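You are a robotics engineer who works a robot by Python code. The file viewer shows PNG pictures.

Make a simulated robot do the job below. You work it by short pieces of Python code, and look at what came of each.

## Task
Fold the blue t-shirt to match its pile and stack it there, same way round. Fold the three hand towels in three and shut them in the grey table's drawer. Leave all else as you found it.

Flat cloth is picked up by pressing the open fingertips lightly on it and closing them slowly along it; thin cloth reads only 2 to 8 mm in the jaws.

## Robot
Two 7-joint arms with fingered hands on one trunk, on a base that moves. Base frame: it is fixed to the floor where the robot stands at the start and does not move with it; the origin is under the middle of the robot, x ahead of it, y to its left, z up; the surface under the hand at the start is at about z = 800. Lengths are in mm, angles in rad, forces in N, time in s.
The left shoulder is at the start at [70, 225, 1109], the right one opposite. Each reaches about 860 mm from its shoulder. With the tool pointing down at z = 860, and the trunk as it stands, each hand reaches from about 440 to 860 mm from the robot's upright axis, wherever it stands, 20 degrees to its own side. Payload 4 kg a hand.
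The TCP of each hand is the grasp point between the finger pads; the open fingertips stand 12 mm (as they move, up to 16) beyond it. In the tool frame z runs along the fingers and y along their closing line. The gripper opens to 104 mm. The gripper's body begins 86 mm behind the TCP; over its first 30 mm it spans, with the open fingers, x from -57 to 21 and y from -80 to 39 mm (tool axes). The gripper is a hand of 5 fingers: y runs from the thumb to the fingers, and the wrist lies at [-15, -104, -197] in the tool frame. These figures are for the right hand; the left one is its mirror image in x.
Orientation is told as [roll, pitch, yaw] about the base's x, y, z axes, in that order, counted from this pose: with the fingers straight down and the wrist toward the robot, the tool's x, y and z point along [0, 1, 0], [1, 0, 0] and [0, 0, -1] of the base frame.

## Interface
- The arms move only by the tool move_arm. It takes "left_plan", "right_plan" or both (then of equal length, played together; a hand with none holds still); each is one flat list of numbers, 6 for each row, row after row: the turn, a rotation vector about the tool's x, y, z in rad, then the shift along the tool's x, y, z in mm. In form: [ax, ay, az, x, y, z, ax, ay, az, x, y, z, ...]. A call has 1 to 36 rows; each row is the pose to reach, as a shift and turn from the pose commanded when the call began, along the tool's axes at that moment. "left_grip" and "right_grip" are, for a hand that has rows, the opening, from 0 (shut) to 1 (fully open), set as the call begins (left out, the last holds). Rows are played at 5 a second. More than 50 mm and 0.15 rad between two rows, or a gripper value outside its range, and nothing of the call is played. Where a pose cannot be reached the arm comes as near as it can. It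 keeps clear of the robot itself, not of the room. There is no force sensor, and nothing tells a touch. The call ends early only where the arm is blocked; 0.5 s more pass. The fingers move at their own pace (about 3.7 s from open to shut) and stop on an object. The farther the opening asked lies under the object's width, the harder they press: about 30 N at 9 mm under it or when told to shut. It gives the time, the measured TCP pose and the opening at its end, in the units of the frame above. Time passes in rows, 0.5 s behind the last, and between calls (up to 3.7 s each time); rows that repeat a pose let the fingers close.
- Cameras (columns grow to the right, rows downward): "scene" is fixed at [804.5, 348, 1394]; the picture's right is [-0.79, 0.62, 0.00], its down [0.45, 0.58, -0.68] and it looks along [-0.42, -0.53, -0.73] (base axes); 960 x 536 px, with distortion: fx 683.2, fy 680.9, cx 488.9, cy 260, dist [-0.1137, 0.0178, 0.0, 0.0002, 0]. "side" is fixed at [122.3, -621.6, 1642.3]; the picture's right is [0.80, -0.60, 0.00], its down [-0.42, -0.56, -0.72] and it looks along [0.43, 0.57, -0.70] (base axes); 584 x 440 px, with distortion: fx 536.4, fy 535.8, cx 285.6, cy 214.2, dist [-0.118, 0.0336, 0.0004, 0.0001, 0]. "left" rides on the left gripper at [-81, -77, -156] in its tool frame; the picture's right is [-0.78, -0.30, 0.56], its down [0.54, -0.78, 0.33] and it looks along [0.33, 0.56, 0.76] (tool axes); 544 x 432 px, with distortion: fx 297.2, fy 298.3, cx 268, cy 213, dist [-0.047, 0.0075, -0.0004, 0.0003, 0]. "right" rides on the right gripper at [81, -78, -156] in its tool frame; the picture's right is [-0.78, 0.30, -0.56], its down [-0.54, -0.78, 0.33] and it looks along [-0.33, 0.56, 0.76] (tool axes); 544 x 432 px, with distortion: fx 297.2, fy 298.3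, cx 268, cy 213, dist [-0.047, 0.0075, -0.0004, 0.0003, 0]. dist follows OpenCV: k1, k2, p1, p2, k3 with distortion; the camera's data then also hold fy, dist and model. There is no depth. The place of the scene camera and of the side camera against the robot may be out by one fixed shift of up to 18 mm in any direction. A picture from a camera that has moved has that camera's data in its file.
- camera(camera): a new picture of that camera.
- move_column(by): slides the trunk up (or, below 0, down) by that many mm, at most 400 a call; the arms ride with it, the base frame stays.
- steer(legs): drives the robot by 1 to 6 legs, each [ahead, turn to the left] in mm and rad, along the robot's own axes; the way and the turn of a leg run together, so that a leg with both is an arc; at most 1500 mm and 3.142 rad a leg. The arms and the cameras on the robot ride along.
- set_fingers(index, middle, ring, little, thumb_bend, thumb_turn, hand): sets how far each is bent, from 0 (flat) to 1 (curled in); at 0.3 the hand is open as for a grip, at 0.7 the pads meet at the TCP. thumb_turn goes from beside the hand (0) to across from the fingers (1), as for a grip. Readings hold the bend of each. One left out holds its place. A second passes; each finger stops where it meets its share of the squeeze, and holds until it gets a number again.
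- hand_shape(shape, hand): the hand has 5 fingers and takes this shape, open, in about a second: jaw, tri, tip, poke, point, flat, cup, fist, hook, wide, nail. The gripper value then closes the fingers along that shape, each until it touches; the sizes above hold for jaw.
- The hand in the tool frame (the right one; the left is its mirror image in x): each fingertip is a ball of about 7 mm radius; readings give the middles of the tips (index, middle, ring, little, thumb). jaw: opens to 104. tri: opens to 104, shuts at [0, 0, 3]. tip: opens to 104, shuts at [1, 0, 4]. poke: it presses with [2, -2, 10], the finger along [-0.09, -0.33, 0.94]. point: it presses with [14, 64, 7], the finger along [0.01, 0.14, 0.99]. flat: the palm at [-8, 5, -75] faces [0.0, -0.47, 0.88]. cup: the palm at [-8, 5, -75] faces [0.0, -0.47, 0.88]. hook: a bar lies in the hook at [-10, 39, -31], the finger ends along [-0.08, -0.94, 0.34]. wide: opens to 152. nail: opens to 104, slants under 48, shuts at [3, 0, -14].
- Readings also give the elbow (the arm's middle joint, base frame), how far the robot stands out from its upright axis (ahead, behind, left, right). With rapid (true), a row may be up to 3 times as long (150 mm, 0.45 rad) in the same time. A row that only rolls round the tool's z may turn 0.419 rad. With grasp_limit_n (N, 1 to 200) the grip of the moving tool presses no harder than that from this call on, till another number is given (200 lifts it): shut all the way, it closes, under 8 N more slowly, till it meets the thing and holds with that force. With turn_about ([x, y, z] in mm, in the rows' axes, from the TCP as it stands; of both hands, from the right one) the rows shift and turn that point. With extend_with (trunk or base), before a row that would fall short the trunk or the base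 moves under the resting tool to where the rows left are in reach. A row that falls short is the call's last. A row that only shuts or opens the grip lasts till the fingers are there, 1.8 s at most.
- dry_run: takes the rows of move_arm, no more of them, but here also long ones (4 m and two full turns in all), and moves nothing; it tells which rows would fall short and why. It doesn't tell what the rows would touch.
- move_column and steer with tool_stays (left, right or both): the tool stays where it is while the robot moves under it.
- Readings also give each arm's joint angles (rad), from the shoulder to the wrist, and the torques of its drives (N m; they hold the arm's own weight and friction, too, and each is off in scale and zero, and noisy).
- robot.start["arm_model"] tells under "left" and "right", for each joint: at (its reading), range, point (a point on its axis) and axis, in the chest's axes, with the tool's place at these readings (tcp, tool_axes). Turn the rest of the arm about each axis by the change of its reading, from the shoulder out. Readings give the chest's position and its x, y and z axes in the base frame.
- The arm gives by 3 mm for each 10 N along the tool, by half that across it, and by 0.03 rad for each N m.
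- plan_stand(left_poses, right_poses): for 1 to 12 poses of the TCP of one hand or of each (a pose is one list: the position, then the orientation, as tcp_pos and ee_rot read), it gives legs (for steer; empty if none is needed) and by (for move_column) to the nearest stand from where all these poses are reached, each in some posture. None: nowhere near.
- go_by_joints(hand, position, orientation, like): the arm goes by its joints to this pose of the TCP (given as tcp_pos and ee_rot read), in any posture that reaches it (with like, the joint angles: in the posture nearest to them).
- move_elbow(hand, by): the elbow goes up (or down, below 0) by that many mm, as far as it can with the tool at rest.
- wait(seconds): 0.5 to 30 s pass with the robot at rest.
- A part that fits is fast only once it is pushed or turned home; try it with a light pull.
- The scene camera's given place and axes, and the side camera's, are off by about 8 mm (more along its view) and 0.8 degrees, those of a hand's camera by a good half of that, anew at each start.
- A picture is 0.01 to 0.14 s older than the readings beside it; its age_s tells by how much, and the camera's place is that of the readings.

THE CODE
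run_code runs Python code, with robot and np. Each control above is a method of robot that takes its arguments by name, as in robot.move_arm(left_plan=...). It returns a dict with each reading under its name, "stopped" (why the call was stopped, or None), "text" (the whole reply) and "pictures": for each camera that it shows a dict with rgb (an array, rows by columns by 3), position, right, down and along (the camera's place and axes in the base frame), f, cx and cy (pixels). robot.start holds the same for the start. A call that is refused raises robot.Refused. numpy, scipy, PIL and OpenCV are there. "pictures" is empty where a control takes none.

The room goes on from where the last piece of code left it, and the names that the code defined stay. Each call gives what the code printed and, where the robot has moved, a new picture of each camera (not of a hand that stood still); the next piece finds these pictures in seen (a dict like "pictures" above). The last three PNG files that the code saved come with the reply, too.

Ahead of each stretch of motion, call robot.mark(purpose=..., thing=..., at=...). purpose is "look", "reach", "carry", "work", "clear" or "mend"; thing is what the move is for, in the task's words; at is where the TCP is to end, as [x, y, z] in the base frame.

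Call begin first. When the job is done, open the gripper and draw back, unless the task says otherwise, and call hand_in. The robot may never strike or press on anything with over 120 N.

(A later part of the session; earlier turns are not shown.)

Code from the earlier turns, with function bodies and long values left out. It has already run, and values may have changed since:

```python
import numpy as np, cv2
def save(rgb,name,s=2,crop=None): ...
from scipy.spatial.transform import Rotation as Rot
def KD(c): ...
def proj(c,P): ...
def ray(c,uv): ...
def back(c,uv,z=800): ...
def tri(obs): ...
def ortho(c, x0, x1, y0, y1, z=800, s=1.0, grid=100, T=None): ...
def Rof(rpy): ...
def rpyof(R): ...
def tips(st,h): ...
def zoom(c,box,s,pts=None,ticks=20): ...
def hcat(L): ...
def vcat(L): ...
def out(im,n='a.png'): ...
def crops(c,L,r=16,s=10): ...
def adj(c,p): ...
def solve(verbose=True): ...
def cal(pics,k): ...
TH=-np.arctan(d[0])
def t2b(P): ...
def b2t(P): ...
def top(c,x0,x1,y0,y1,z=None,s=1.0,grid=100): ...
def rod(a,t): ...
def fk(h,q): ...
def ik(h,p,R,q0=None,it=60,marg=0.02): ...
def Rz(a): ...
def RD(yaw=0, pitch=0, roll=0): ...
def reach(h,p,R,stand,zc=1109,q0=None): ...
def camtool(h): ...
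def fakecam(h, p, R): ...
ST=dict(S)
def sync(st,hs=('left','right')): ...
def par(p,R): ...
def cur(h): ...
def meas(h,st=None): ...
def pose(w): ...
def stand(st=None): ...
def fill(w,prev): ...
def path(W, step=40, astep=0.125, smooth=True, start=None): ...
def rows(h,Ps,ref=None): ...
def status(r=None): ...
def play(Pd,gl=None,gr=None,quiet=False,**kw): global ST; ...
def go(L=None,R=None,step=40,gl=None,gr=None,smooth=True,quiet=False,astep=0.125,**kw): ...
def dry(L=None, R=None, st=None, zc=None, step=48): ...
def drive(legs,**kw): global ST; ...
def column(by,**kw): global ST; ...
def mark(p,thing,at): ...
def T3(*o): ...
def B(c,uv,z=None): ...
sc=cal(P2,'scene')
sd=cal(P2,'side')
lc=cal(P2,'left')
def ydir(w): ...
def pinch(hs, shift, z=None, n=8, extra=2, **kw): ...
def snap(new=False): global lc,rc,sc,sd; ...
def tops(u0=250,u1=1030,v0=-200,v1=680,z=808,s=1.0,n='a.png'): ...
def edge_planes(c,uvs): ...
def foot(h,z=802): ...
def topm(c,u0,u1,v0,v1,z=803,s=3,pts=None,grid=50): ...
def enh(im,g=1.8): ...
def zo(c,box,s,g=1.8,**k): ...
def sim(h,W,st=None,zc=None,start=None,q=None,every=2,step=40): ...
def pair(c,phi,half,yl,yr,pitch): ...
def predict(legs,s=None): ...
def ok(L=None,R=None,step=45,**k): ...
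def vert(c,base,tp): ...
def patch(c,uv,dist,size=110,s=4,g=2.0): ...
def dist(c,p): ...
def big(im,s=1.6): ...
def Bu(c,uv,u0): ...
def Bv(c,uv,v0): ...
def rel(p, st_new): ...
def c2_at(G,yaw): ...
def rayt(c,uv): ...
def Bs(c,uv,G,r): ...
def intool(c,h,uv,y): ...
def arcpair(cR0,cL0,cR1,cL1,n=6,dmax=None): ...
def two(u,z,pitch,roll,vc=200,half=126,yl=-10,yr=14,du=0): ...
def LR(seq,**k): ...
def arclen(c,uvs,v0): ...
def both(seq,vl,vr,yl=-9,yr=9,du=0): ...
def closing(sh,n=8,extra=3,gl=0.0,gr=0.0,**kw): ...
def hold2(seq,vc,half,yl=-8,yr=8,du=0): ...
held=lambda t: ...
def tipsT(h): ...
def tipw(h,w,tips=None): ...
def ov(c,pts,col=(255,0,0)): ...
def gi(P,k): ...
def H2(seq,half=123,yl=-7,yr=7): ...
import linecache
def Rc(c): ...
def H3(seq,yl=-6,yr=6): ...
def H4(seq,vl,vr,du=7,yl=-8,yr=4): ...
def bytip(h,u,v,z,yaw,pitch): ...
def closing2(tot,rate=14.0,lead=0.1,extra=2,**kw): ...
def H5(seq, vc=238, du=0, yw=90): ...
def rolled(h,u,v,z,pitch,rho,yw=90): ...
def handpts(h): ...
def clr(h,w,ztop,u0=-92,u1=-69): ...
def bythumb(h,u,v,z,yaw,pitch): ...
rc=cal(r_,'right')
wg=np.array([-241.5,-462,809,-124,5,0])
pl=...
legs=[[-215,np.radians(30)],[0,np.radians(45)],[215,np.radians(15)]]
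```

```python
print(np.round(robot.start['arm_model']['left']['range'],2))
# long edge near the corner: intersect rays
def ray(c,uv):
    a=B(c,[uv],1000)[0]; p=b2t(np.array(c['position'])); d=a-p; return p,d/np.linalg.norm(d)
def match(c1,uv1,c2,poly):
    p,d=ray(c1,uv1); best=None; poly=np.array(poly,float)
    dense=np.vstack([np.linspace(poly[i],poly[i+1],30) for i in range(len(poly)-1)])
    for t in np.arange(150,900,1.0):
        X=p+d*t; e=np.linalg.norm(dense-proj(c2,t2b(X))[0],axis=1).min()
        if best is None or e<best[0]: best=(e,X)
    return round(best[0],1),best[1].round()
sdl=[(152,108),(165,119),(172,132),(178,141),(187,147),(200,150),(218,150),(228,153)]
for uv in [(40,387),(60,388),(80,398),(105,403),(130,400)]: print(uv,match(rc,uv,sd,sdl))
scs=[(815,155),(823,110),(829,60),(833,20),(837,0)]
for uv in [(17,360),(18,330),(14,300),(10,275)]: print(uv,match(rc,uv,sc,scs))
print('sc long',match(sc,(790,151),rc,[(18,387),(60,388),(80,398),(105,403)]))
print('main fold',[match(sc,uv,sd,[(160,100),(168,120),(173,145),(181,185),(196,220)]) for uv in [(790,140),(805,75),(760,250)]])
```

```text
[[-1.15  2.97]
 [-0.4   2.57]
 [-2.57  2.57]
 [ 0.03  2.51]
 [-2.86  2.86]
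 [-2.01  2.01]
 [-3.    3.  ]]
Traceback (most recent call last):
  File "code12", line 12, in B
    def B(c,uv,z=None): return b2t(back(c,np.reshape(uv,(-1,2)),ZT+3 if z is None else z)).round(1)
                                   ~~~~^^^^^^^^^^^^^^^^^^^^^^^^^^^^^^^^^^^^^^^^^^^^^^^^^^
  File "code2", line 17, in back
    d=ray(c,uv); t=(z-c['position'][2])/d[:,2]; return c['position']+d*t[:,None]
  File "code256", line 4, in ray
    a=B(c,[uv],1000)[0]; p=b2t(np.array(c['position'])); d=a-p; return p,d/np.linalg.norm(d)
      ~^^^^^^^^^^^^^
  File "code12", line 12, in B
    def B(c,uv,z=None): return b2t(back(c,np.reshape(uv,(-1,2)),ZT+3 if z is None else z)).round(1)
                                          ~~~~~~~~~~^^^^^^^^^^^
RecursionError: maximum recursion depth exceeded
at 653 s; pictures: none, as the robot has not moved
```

```python
src=linecache.getlines('code2'); i=[k for k,l in enumerate(src) if l.startswith('def ray')][0]; j=i+1
while src[j].startswith(' '): j+=1
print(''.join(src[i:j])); exec(''.join(src[i:j]))
def rayT(c,uv):
    a=B(c,[uv],1000)[0]; p=b2t(np.array(c['position'])); d=a-p; return p,d/np.linalg.norm(d)
def matchp(c1,uv1,c2,poly):
    p,d=rayT(c1,uv1); best=None; poly=np.array(poly,float)
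    dense=np.vstack([np.linspace(poly[i],poly[i+1],30) for i in range(len(poly)-1)])
    for t in np.arange(150,1100,1.0):
        X=p+d*t; e=np.linalg.norm(dense-proj(c2,t2b(X))[0],axis=1).min()
        if best is None or e<best[0]: best=(e,X)
    return round(best[0],1),best[1].round()
sdl=[(152,108),(165,119),(172,132),(178,141),(187,147),(200,150),(218,150),(228,153)]
for uv in [(40,387),(60,388),(80,398),(105,403),(130,400)]: print(uv,matchp(rc,uv,sd,sdl))
scs=[(815,155),(823,110),(829,60),(833,20),(837,0)]
for uv in [(17,360),(18,330),(14,300),(10,275)]: print(uv,matchp(rc,uv,sc,scs))
print('sc long',matchp(sc,(790,151),rc,[(18,387),(60,388),(80,398),(105,403)]))
print('main fold',[matchp(sc,uv,sd,[(160,100),(168,120),(173,145),(181,185),(196,220)]) for uv in [(790,140),(805,75),(760,250)]])
```

```text
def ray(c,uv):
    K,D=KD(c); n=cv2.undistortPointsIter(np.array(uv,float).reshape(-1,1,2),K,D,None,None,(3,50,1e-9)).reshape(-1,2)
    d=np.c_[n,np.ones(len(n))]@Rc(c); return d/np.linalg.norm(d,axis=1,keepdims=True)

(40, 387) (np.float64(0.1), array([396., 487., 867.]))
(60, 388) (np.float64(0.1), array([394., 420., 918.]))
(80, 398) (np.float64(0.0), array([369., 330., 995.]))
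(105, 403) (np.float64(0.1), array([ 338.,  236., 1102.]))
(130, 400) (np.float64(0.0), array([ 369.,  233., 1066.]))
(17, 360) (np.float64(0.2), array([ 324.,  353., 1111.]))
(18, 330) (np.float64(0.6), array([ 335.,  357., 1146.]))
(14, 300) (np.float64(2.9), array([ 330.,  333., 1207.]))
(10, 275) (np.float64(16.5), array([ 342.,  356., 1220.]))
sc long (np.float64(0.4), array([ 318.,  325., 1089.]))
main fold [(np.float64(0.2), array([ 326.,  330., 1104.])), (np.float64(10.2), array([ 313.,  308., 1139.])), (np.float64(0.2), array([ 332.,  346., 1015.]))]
at 653 s; pictures: none, as the robot has not moved
```

```python
def shake(u,v,z,beta,e,tw=0):
    b,e_=np.radians([beta,e]); zz=np.array([np.cos(b)*np.cos(e_),np.sin(b)*np.cos(e_),-np.sin(e_)]); yy=np.array([np.sin(b),-np.cos(b),0]); xx=np.cross(yy,zz)
    R_=np.c_[xx,yy,zz]@Rot.from_rotvec([0,0,np.radians(tw)]).as_matrix()
    return par(t2b(np.array([u,v,z],float)),Rz(TH)@R_)
w_=shake(380,110,1000,12,20); print(w_.round(1), RD(*w_[3:]).round(2), TH)
pl=[(450,345,1335,20,28,-35),(535,300,1300,48,26,-35),(510,205,1215,55,25,-35)]
pr=[(365,60,1250,-15,25,42),(370,60,1110,-50,12,58),tuple(w_)]
sim('left',pl,every=3); sim('right',pr,every=3)
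print(ok(L=pl,R=pr))
```

```text
[ 380.  110. 1000.  -78.   -0.   70.] [[ 0.33  0.21  0.92]
 [ 0.07 -0.98  0.2 ]
 [ 0.94 -0.   -0.34]] -0.39188328781944104
[ 385  343 1337    0   30  -35] 0.0 [ 1.88  0.98 -1.23  1.96  1.25 -0.96  1.23] elb [  79.  703. 1272.] wr [ 218.  467. 1419.]
[ 456  345 1335   22   28  -35] 0.0 [ 1.93  0.76 -1.34  1.82  0.91 -1.23  1.57] elb [ 126.  654. 1297.] wr [ 257.  401. 1421.]
[ 526  317 1313   43   26  -35] 0.1 [ 1.93  0.43 -1.46  1.52  0.69 -1.49  1.83] elb [ 181.  560. 1315.] wr [ 322.  298. 1403.]
[ 523  233 1240   54   25  -35] 0.0 [ 1.85  0.12 -1.55  1.36  0.59 -1.72  2.09] elb [ 211.  461. 1295.] wr [ 328.  176. 1334.]
[ 510  205 1215   55   25  -35] 0.0 [ 1.82  0.05 -1.57  1.36  0.58 -1.76  2.16] elb [ 215.  439. 1285.] wr [ 316.  147. 1310.]
[ 363   78 1309    0   29   37] 0.0 [ 1.31  0.86 -0.55  2.1   1.11 -1.28  1.12] elb [ 124. -253. 1164.] wr [ 200.  -53. 1389.]
[ 366   60 1224  -22   23   45] 0.0 [ 1.09  0.92 -0.6   2.33  0.71 -1.37  1.57] elb [  97. -265. 1121.] wr [ 174.  -25. 1302.]
[ 368   60 1144  -41   15   54] 0.0 [ 0.86  0.82 -0.72  2.42  0.24 -1.55  1.96] elb [  91. -242. 1062.] wr [ 161.   19. 1216.]
[ 373   68 1070  -60    8   62] 0.0 [ 0.67  0.63 -0.9   2.36 -0.25 -1.72  2.26] elb [  84. -192.  996.] wr [ 158.   77. 1133.]
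[ 380  110 1000  -78    0   70] 0.0 [ 0.57  0.34 -1.05  2.07 -0.66 -1.85  2.56] elb [  80. -103.  942.] wr [ 172.  173. 1053.]
True
at 658 s; pictures: scene, side
```

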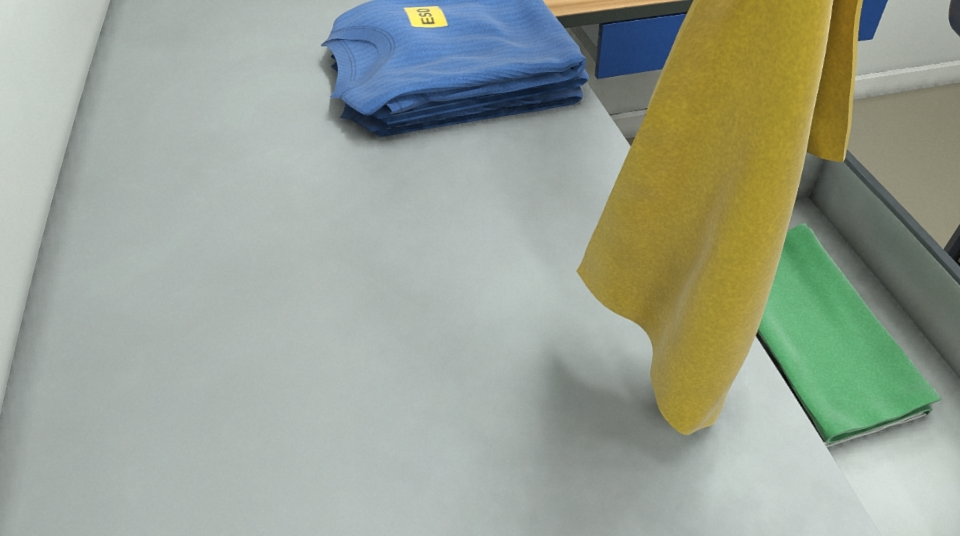

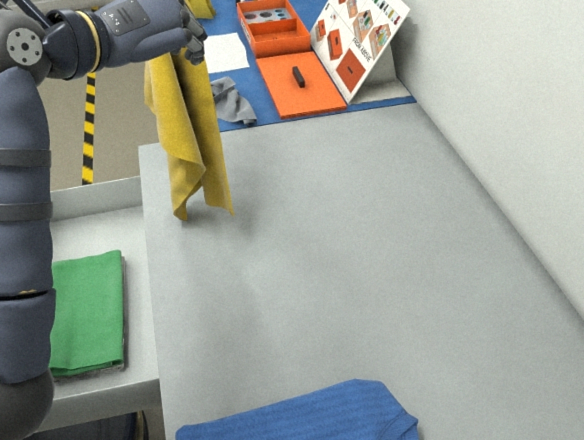

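```python
snap(new=True)
out(zo(rc,(0,150,220,432),3.8,1.4),'a.png'); out(zo(sd,(120,30,280,240),5,1.4),'b.png'); out(zo(sc,(770,0,910,190),5,1.4),'c.png')
T3((sc,(845,161)),(sd,(145,104))); T3((sc,(577,270)),(sd,(232,215))); T3((sc,(688,434)),(sd,(183,220)))
```

```text
[ 295.7  351.9 1096.9] [0.9 0.9]
[422.  228.8 893.8] [1.6 1.6]
[331.5 364.3 767.8] [11.4 11.4]
at 664 s; pictures: a.png, b.png, c.png
```

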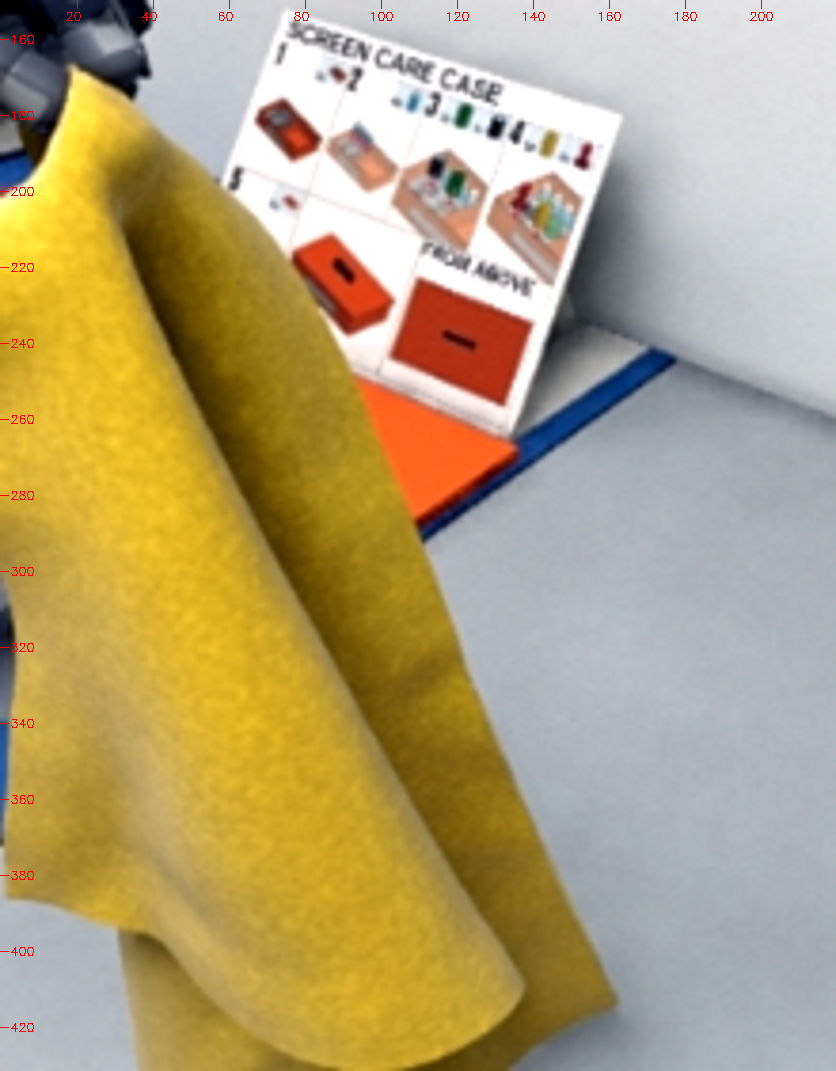

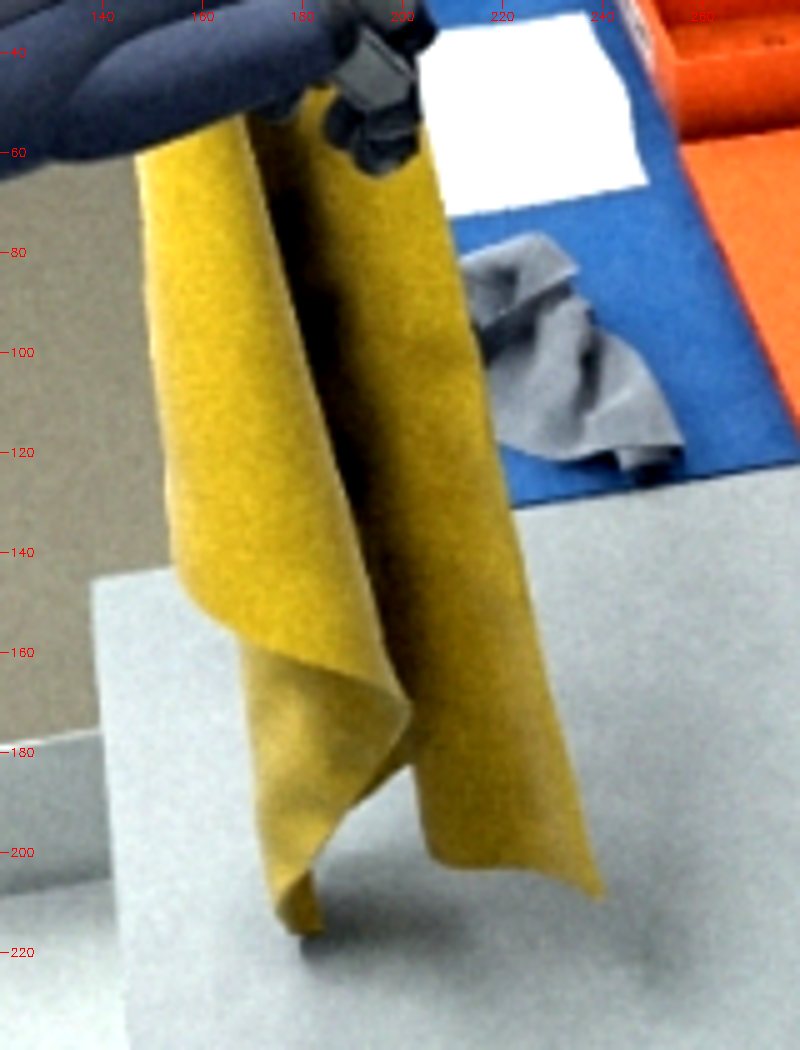

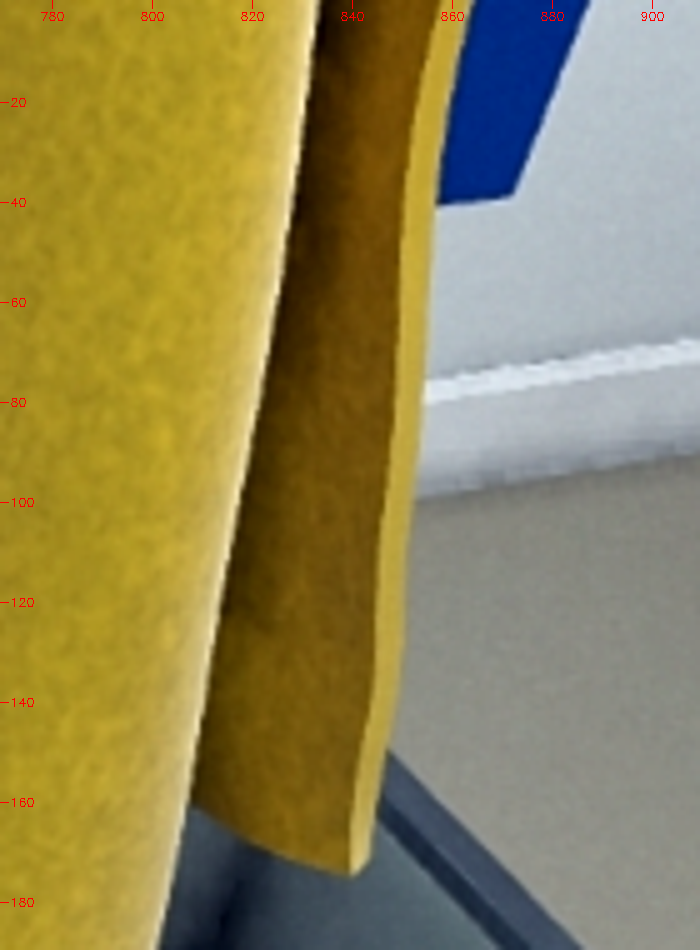

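```python
w_=shake(375,95,1005,18,20)
pl=[(450,345,1335,22,28,-35),(535,310,1300,54,25,-35),(515,210,1215,63,22,-35)]
pr=[(365,55,1250,-13,25,42),(368,50,1115,-46,12,58),tuple(w_)]
g_=ok(L=pl,R=pr); print(g_)
if g_:
    mark('mend','yellow hand towel',(470,155,975))
    go(L=pl,R=pr,gr=0.42,step=22,astep=0.09)
    print('held',held(ST['left_fingertips']))
```

```text
True
left [ 515.5  210.  1214.4   63.    22.1  -35. ] gap 0.0 q [ 1.81 -0.02 -1.56  1.22  0.6  -1.83  2.19] elbow [ 214.  414. 1283.]
right [ 375.6   94.8 1004.8  -71.7    0.1   70.1] gap 42.6 q [ 0.47  0.41 -0.94  2.17 -0.63 -1.69  2.48] elbow [  50. -127.  934.]
stand [-172.6  211.2    0.7] chest z 1203.9 stopped None t 672.6
held 11.85
at 673 s; pictures: scene, right, left, side
```

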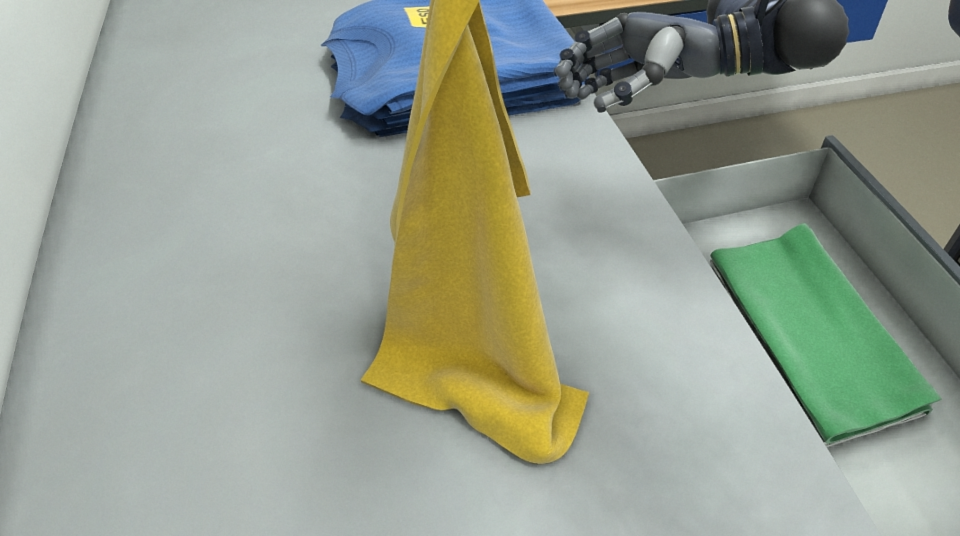

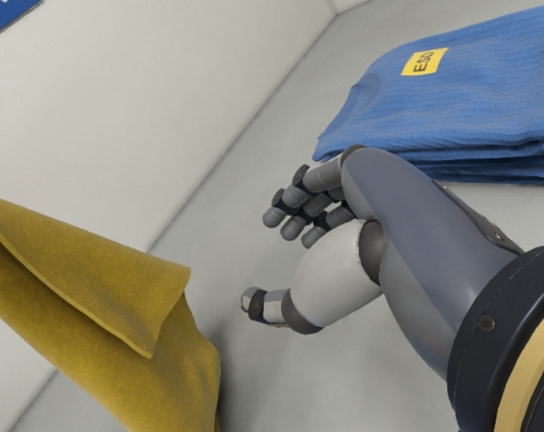

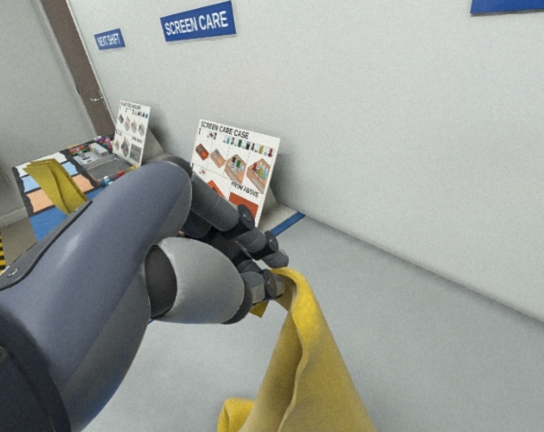

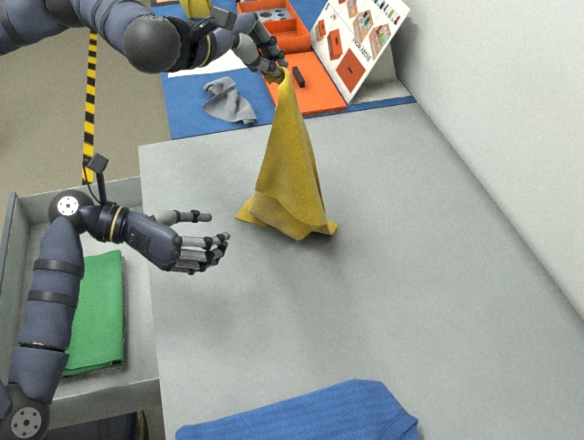

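```python
snap(new=True)
out(zo(rc,(0,180,240,432),4,1.5),'a.png'); out(zo(sd,(225,100,345,250),6.5,1.5),'b.png'); out(zo(sc,(440,20,560,230),5,1.5),'c.png')
Y2=T3((sc,(530,194)),(rc,(151,358)),(sd,(255,190)))
for uv in [(110,330),(70,300),(30,268)]: print('short',matchp(rc,uv,sc,[(530,194),(512,135),(495,80),(483,20)]))
sdl=[(255,190),(266,195),(280,204),(300,221),(315,228),(328,222)]
for uv in [(160,330),(175,303),(186,285),(191,268)]: print('long',matchp(rc,uv,sd,sdl))
```

```text
[464.3 200.2 975.6] [0.8 1.  0.8]
short (np.float64(0.4), array([ 473.,  197., 1015.]))
short (np.float64(0.4), array([ 483.,  193., 1051.]))
short (np.float64(0.4), array([ 490.,  188., 1085.]))
long (np.float64(0.1), array([486., 183., 969.]))
long (np.float64(0.2), array([511., 158., 957.]))
long (np.float64(0.0), array([576., 137., 917.]))
long (np.float64(0.1), array([535., 119., 951.]))
at 678 s; pictures: a.png, b.png, c.png
```

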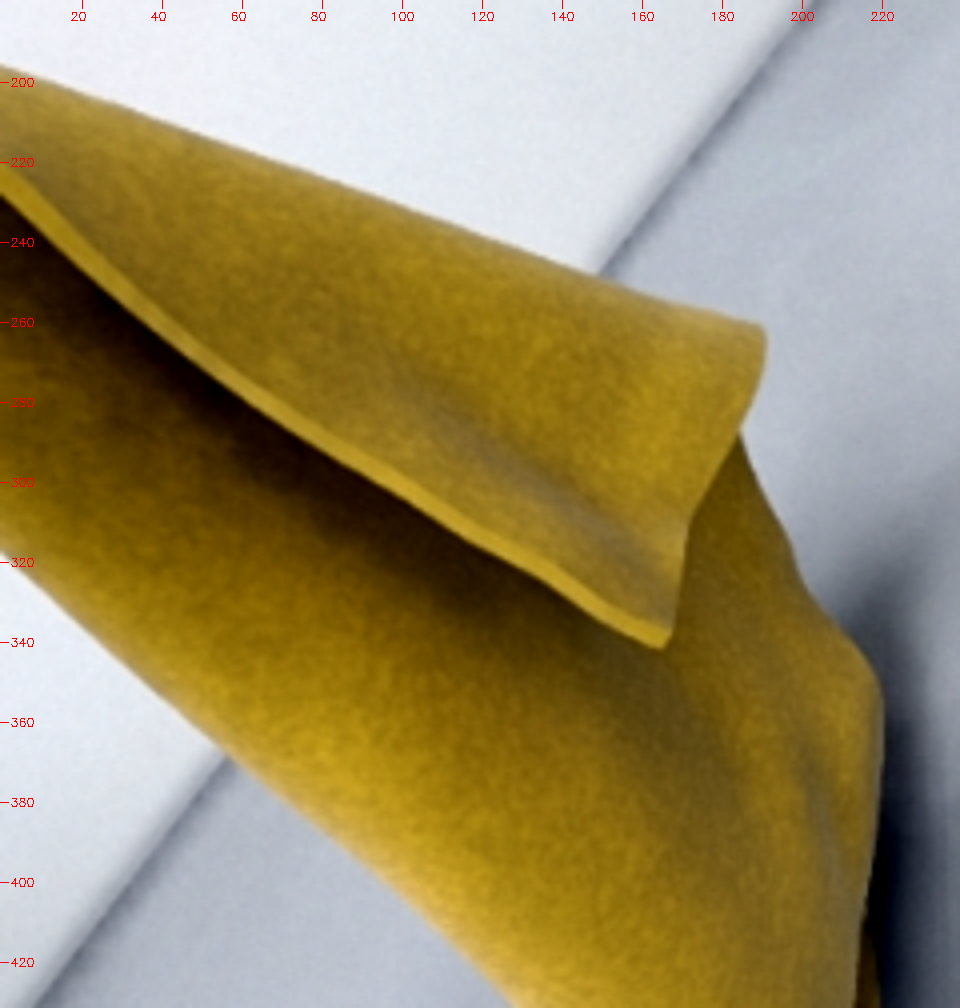

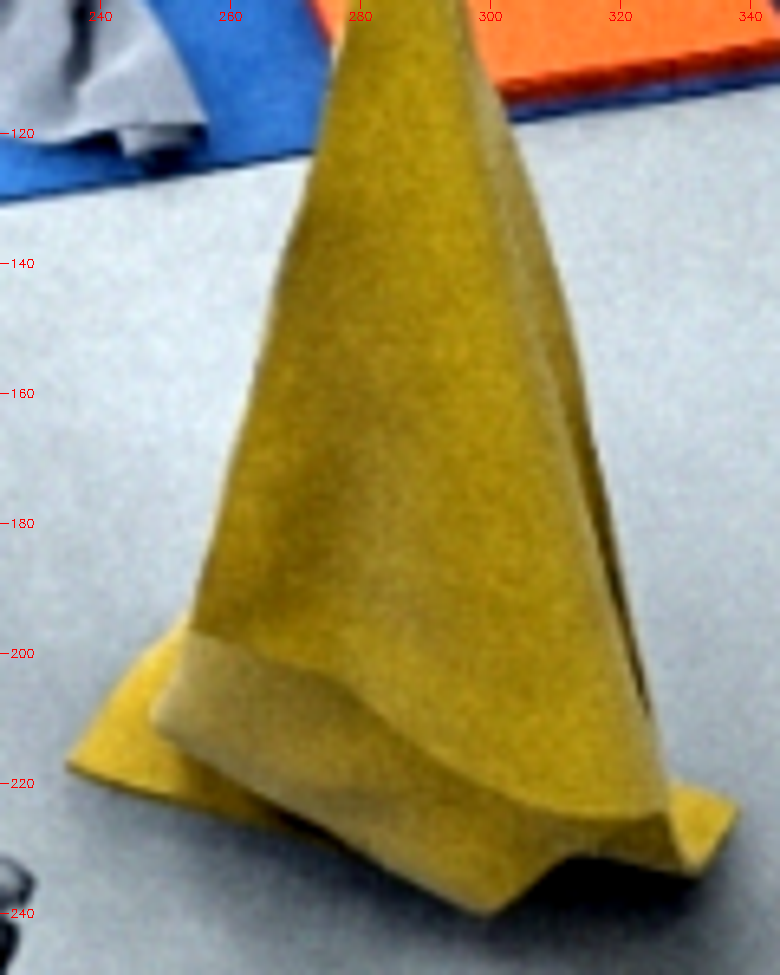

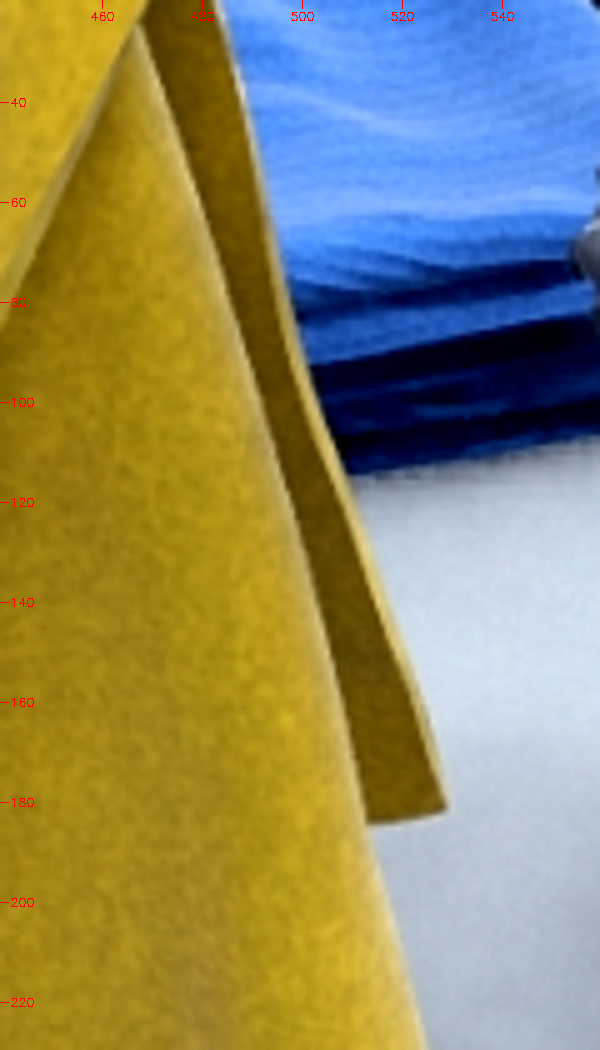

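```python
prev=(sc['rgb'].copy(),rc['rgb'].copy())
snap(new=True)
def ymask(im):
    im=im.astype(float); return (im[...,0]>1.5*im[...,2]+10)&(im[...,1]>1.2*im[...,2]+5)
print('changed px',(ymask(sc['rgb'][:300,350:600])^ymask(prev[0][:300,350:600])).sum())
out(zo(rc,(0,180,240,432),4,1.5),'a.png'); out(zo(sd,(225,100,345,250),6.5,1.5),'b.png'); out(zo(sc,(440,20,560,230),5,1.5),'c.png')
```

```text
changed px 142
at 678 s; pictures: a.png, b.png, c.png
```

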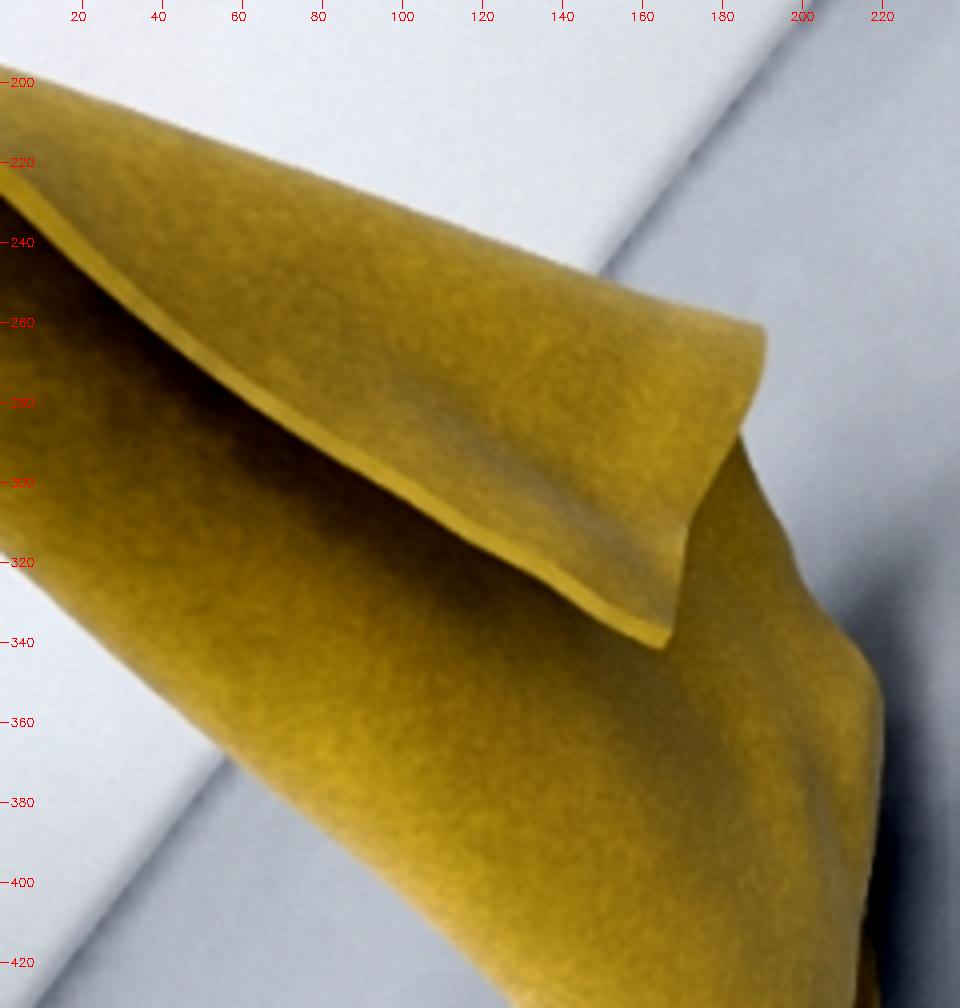

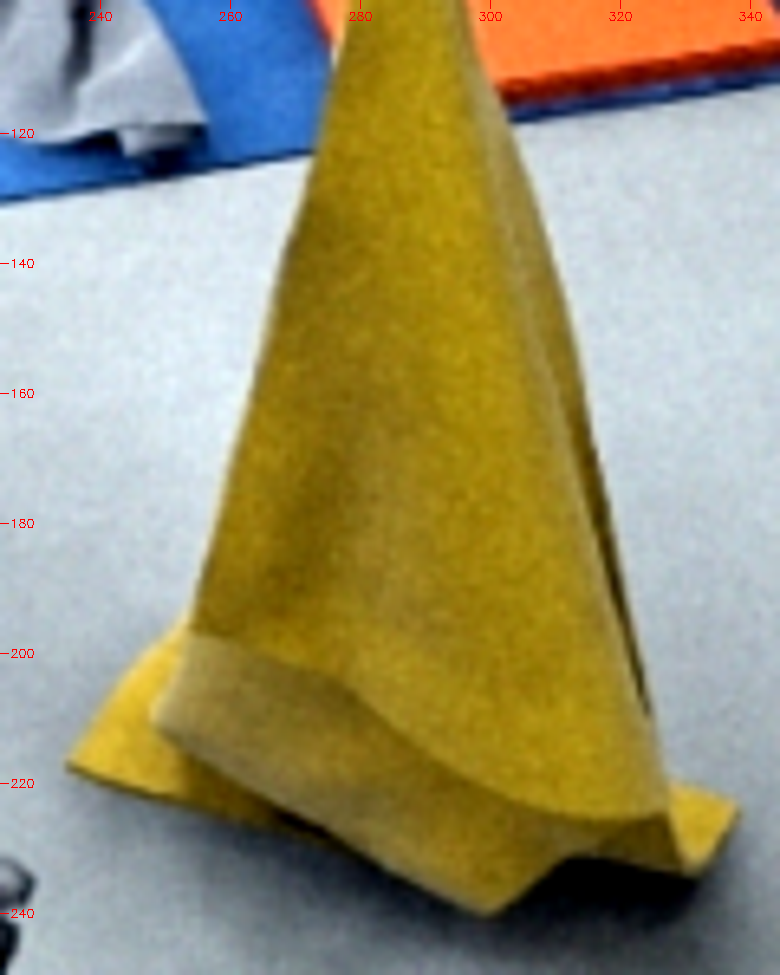

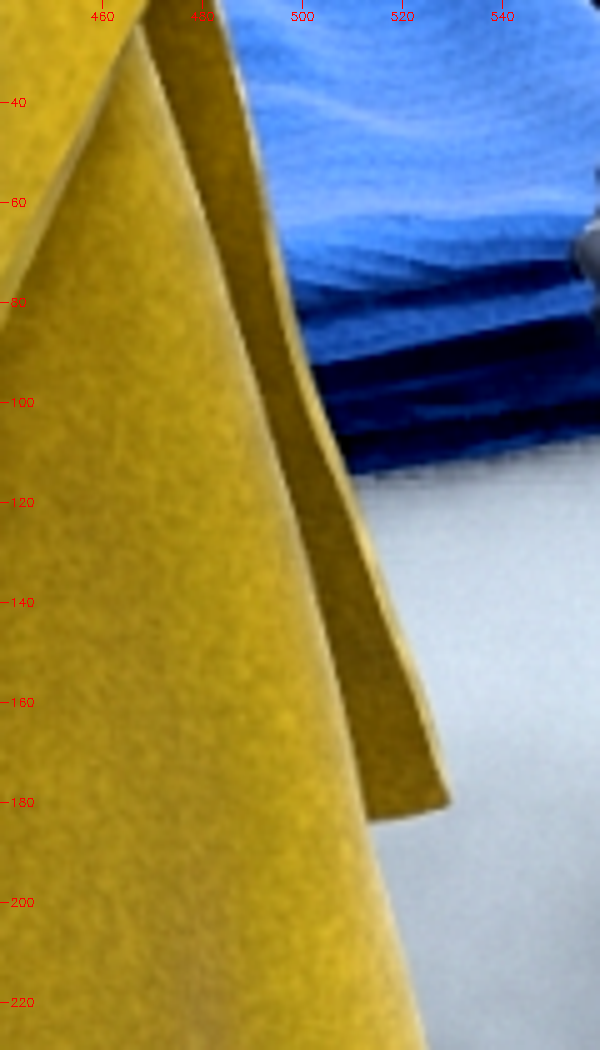

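```python
Y2=T3((sc,(530,180)),(rc,(166,339)),(sd,(253,197)))
for uv in [(135,322),(100,302),(60,276)]: print('short',matchp(rc,uv,sc,[(530,180),(510,118),(498,85),(484,20)]))
sdl=[(253,197),(266,200),(276,204),(290,216),(305,223),(328,224)]
for uv in [(169,322),(171,311),(180,293)]: print('long',matchp(rc,uv,sd,sdl))
print('long sc',matchp(sc,(513,184),sd,sdl))
print('main fold',[matchp(sc,uv,rc,[(0,317),(55,368),(100,403),(128,432)]) for uv in [(495,112),(505,150),(513,184)]])
```

```text
[458.2 181.9 976.6] [0.4 0.9 1. ]
short (np.float64(0.4), array([ 467.,  183., 1006.]))
short (np.float64(0.3), array([ 474.,  183., 1035.]))
short (np.float64(0.7), array([ 483.,  182., 1068.]))
long (np.float64(0.1), array([483., 173., 968.]))
long (np.float64(0.0), array([492., 165., 967.]))
long (np.float64(0.2), array([506., 147., 962.]))
long sc (np.float64(0.1), array([473., 177., 971.]))
main fold [(np.float64(14.5), array([ 501.,  219., 1084.])), (np.float64(0.8), array([ 497.,  232., 1057.])), (np.float64(1.1), array([ 492.,  240., 1029.]))]
at 678 s; pictures: none, as the robot has not moved
```

```python
pr=[tuple(shake(408,160,1015,11,19)),tuple(shake(445,175,1007,7,18)),tuple(shake(484,176,995,6,18))]
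g_=ok(R=pr); print(g_)
if g_:
    mark('reach','yellow hand towel',(484,176,995))
    go(R=pr,step=18)
    snap(new=True)
    out(zo(rc,(130,160,370,400),4,1.5),'a.png'); out(zo(sc,(440,60,640,230),5,1.5),'c.png')
```

```text
True
left [ 515.6  210.3 1214.6   63.    22.1  -35. ] gap 0.0 q [ 1.81 -0.02 -1.56  1.22  0.6  -1.83  2.19] elbow [ 214.  415. 1284.]
right [485.  175.9 994.8 -83.9   0.   72.1] gap 42.6 q [ 0.67 -0.03 -0.9   1.48 -0.81 -1.64  2.61] elbow [111.  16. 954.]
stand [-172.6  211.2    0.7] chest z 1204.3 stopped None t 679.8
at 680 s; pictures: scene, right, side, a.png, c.png
```

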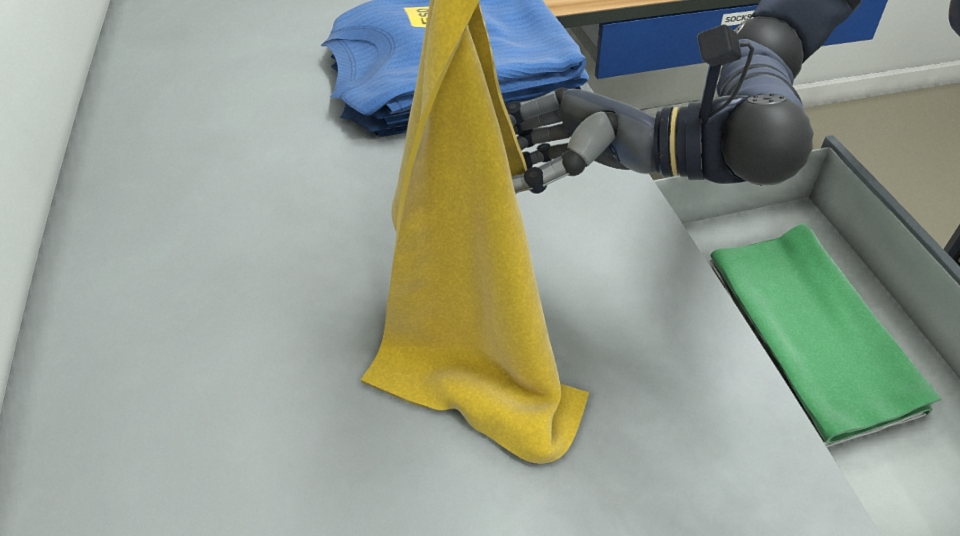

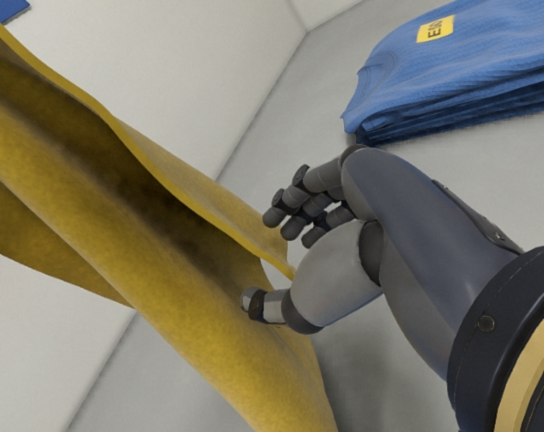

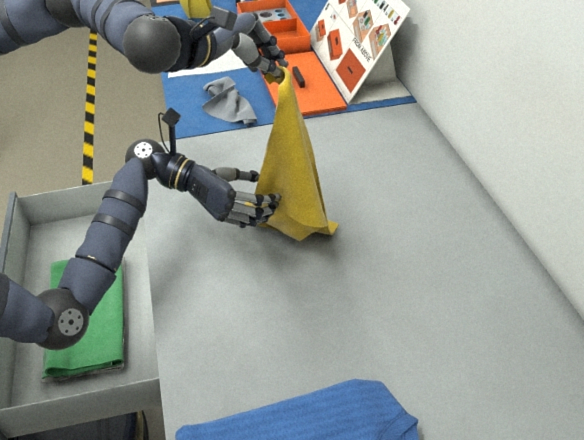

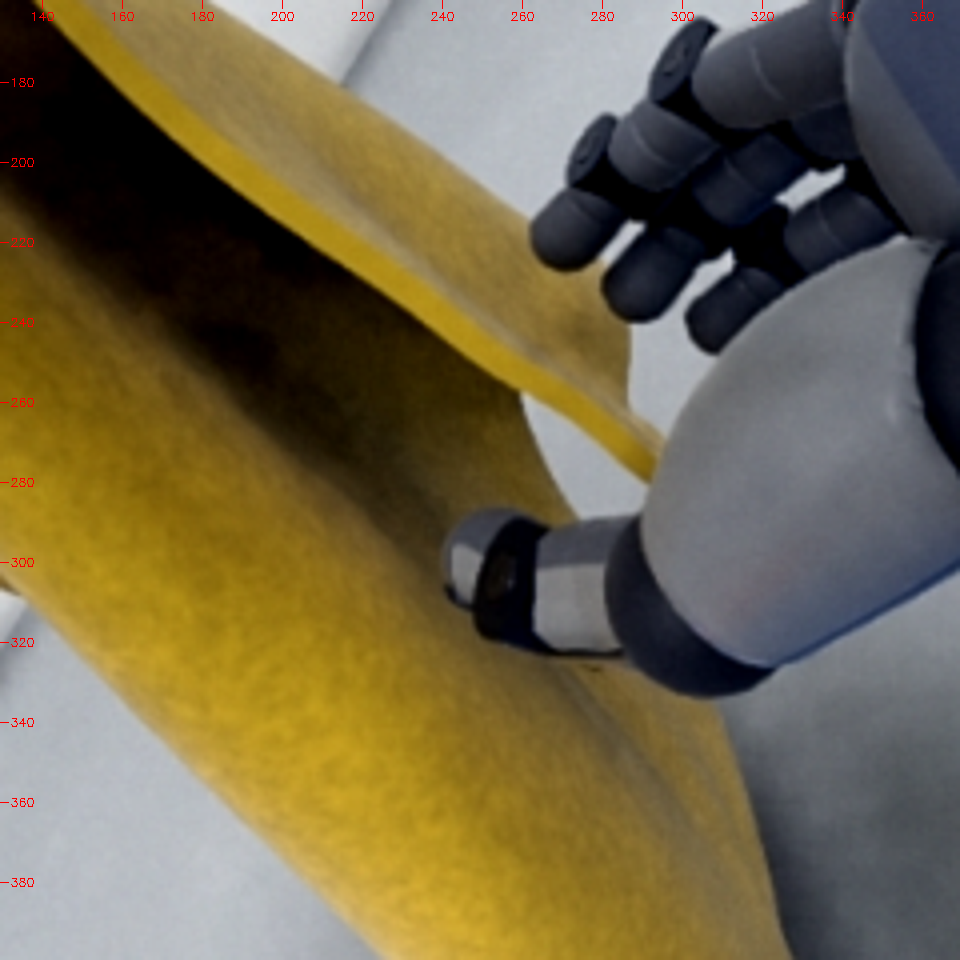

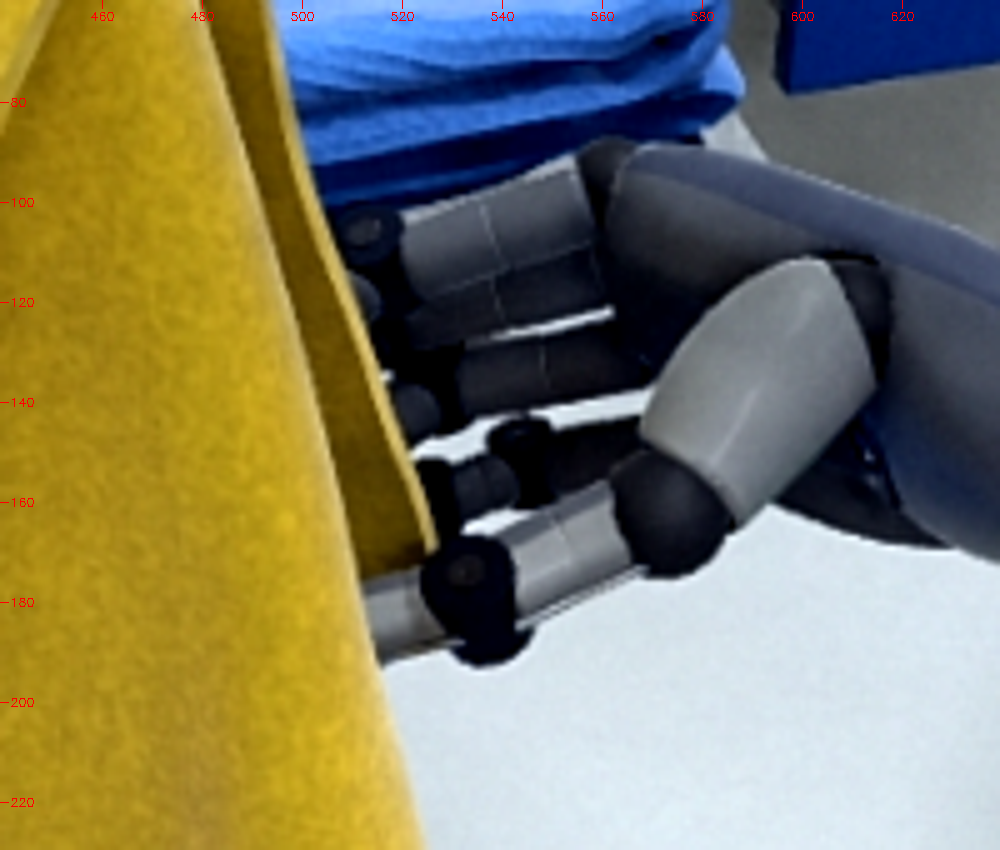

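```python
closing({'right':(0,0,3)},n=8,extra=3,quiet=True)
hr=held(ST['right_fingertips']); print('held',hr)
R1_=(400,116,1325,7,22,32); L1_=(400,354,1325,-7,22,-35)
pl,pr=arcpair(cur('right'),cur('left'),R1_,L1_,n=6)
print(np.round(pl)); print(np.round(pr))
g_=ok(L=pl,R=pr); print(g_)
if hr>6 and g_:
    mark('carry','yellow hand towel',(400,235,1325))
    go(L=pl,R=pr,step=24,astep=0.1)
    print('held',held(ST['left_fingertips']),held(ST['right_fingertips']))
```

```text
held 13.9
[[ 497.  242. 1243.   51.   22.  -35.]
 [ 479.  271. 1266.   40.   22.  -35.]
 [ 460.  297. 1286.   28.   22.  -35.]
 [ 440.  320. 1302.   16.   22.  -35.]
 [ 420.  340. 1315.    5.   22.  -35.]
 [ 400.  354. 1325.   -7.   22.  -35.]]
[[ 471.  158. 1040.  -69.    4.   65.]
 [ 456.  143. 1090.  -54.    7.   59.]
 [ 441.  131. 1144.  -38.   11.   52.]
 [ 427.  122. 1201.  -23.   15.   45.]
 [ 413.  116. 1262.   -8.   18.   39.]
 [ 400.  116. 1325.    7.   22.   32.]]
True
left [ 401.2  354.4 1325.    -7.1   22.1  -35. ] gap 0.0 q [ 1.8   0.94 -1.15  1.77  1.54 -0.99  0.91] elbow [  93.  695. 1259.]
right [ 400.5  116.1 1324.4    6.9   22.2   32. ] gap 0.0 q [ 1.38  0.5  -0.44  1.81  1.05 -1.55  0.87] elbow [ 192. -160. 1164.]
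stand [-172.6  211.2    0.7] chest z 1203.3 stopped None t 687.5
held 12.6 10.7
at 688 s; pictures: scene, right, left, side
```

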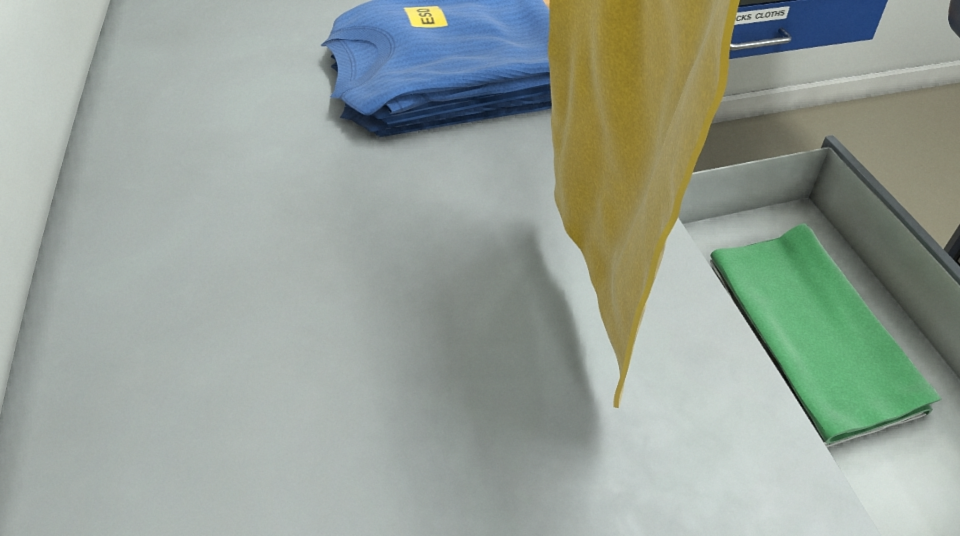

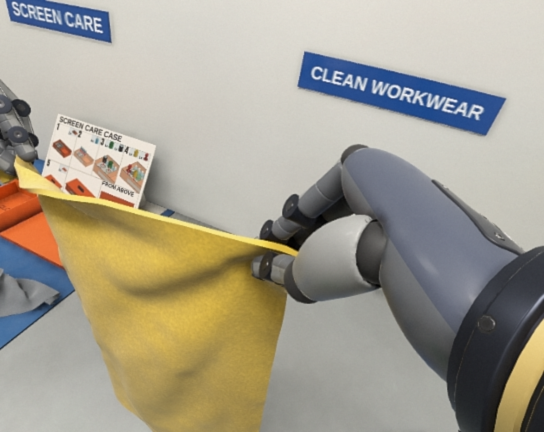

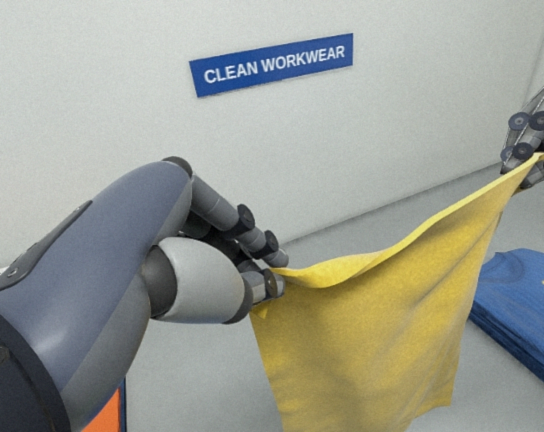

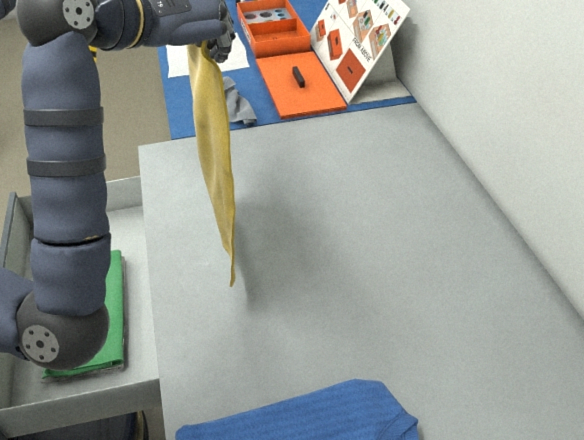

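```python
snap(new=True)
out(zo(sc,(520,150,720,430),3.5,1.3),'a.png'); out(zo(sd,(170,30,270,300),4,1.3),'b.png'); out(hcat([zo(lc,(380,350,500,432),4,1.5),zo(rc,(80,350,300,432),3,1.5)]),'c.png')
```

```text
at 691 s; pictures: a.png, b.png, c.png
```

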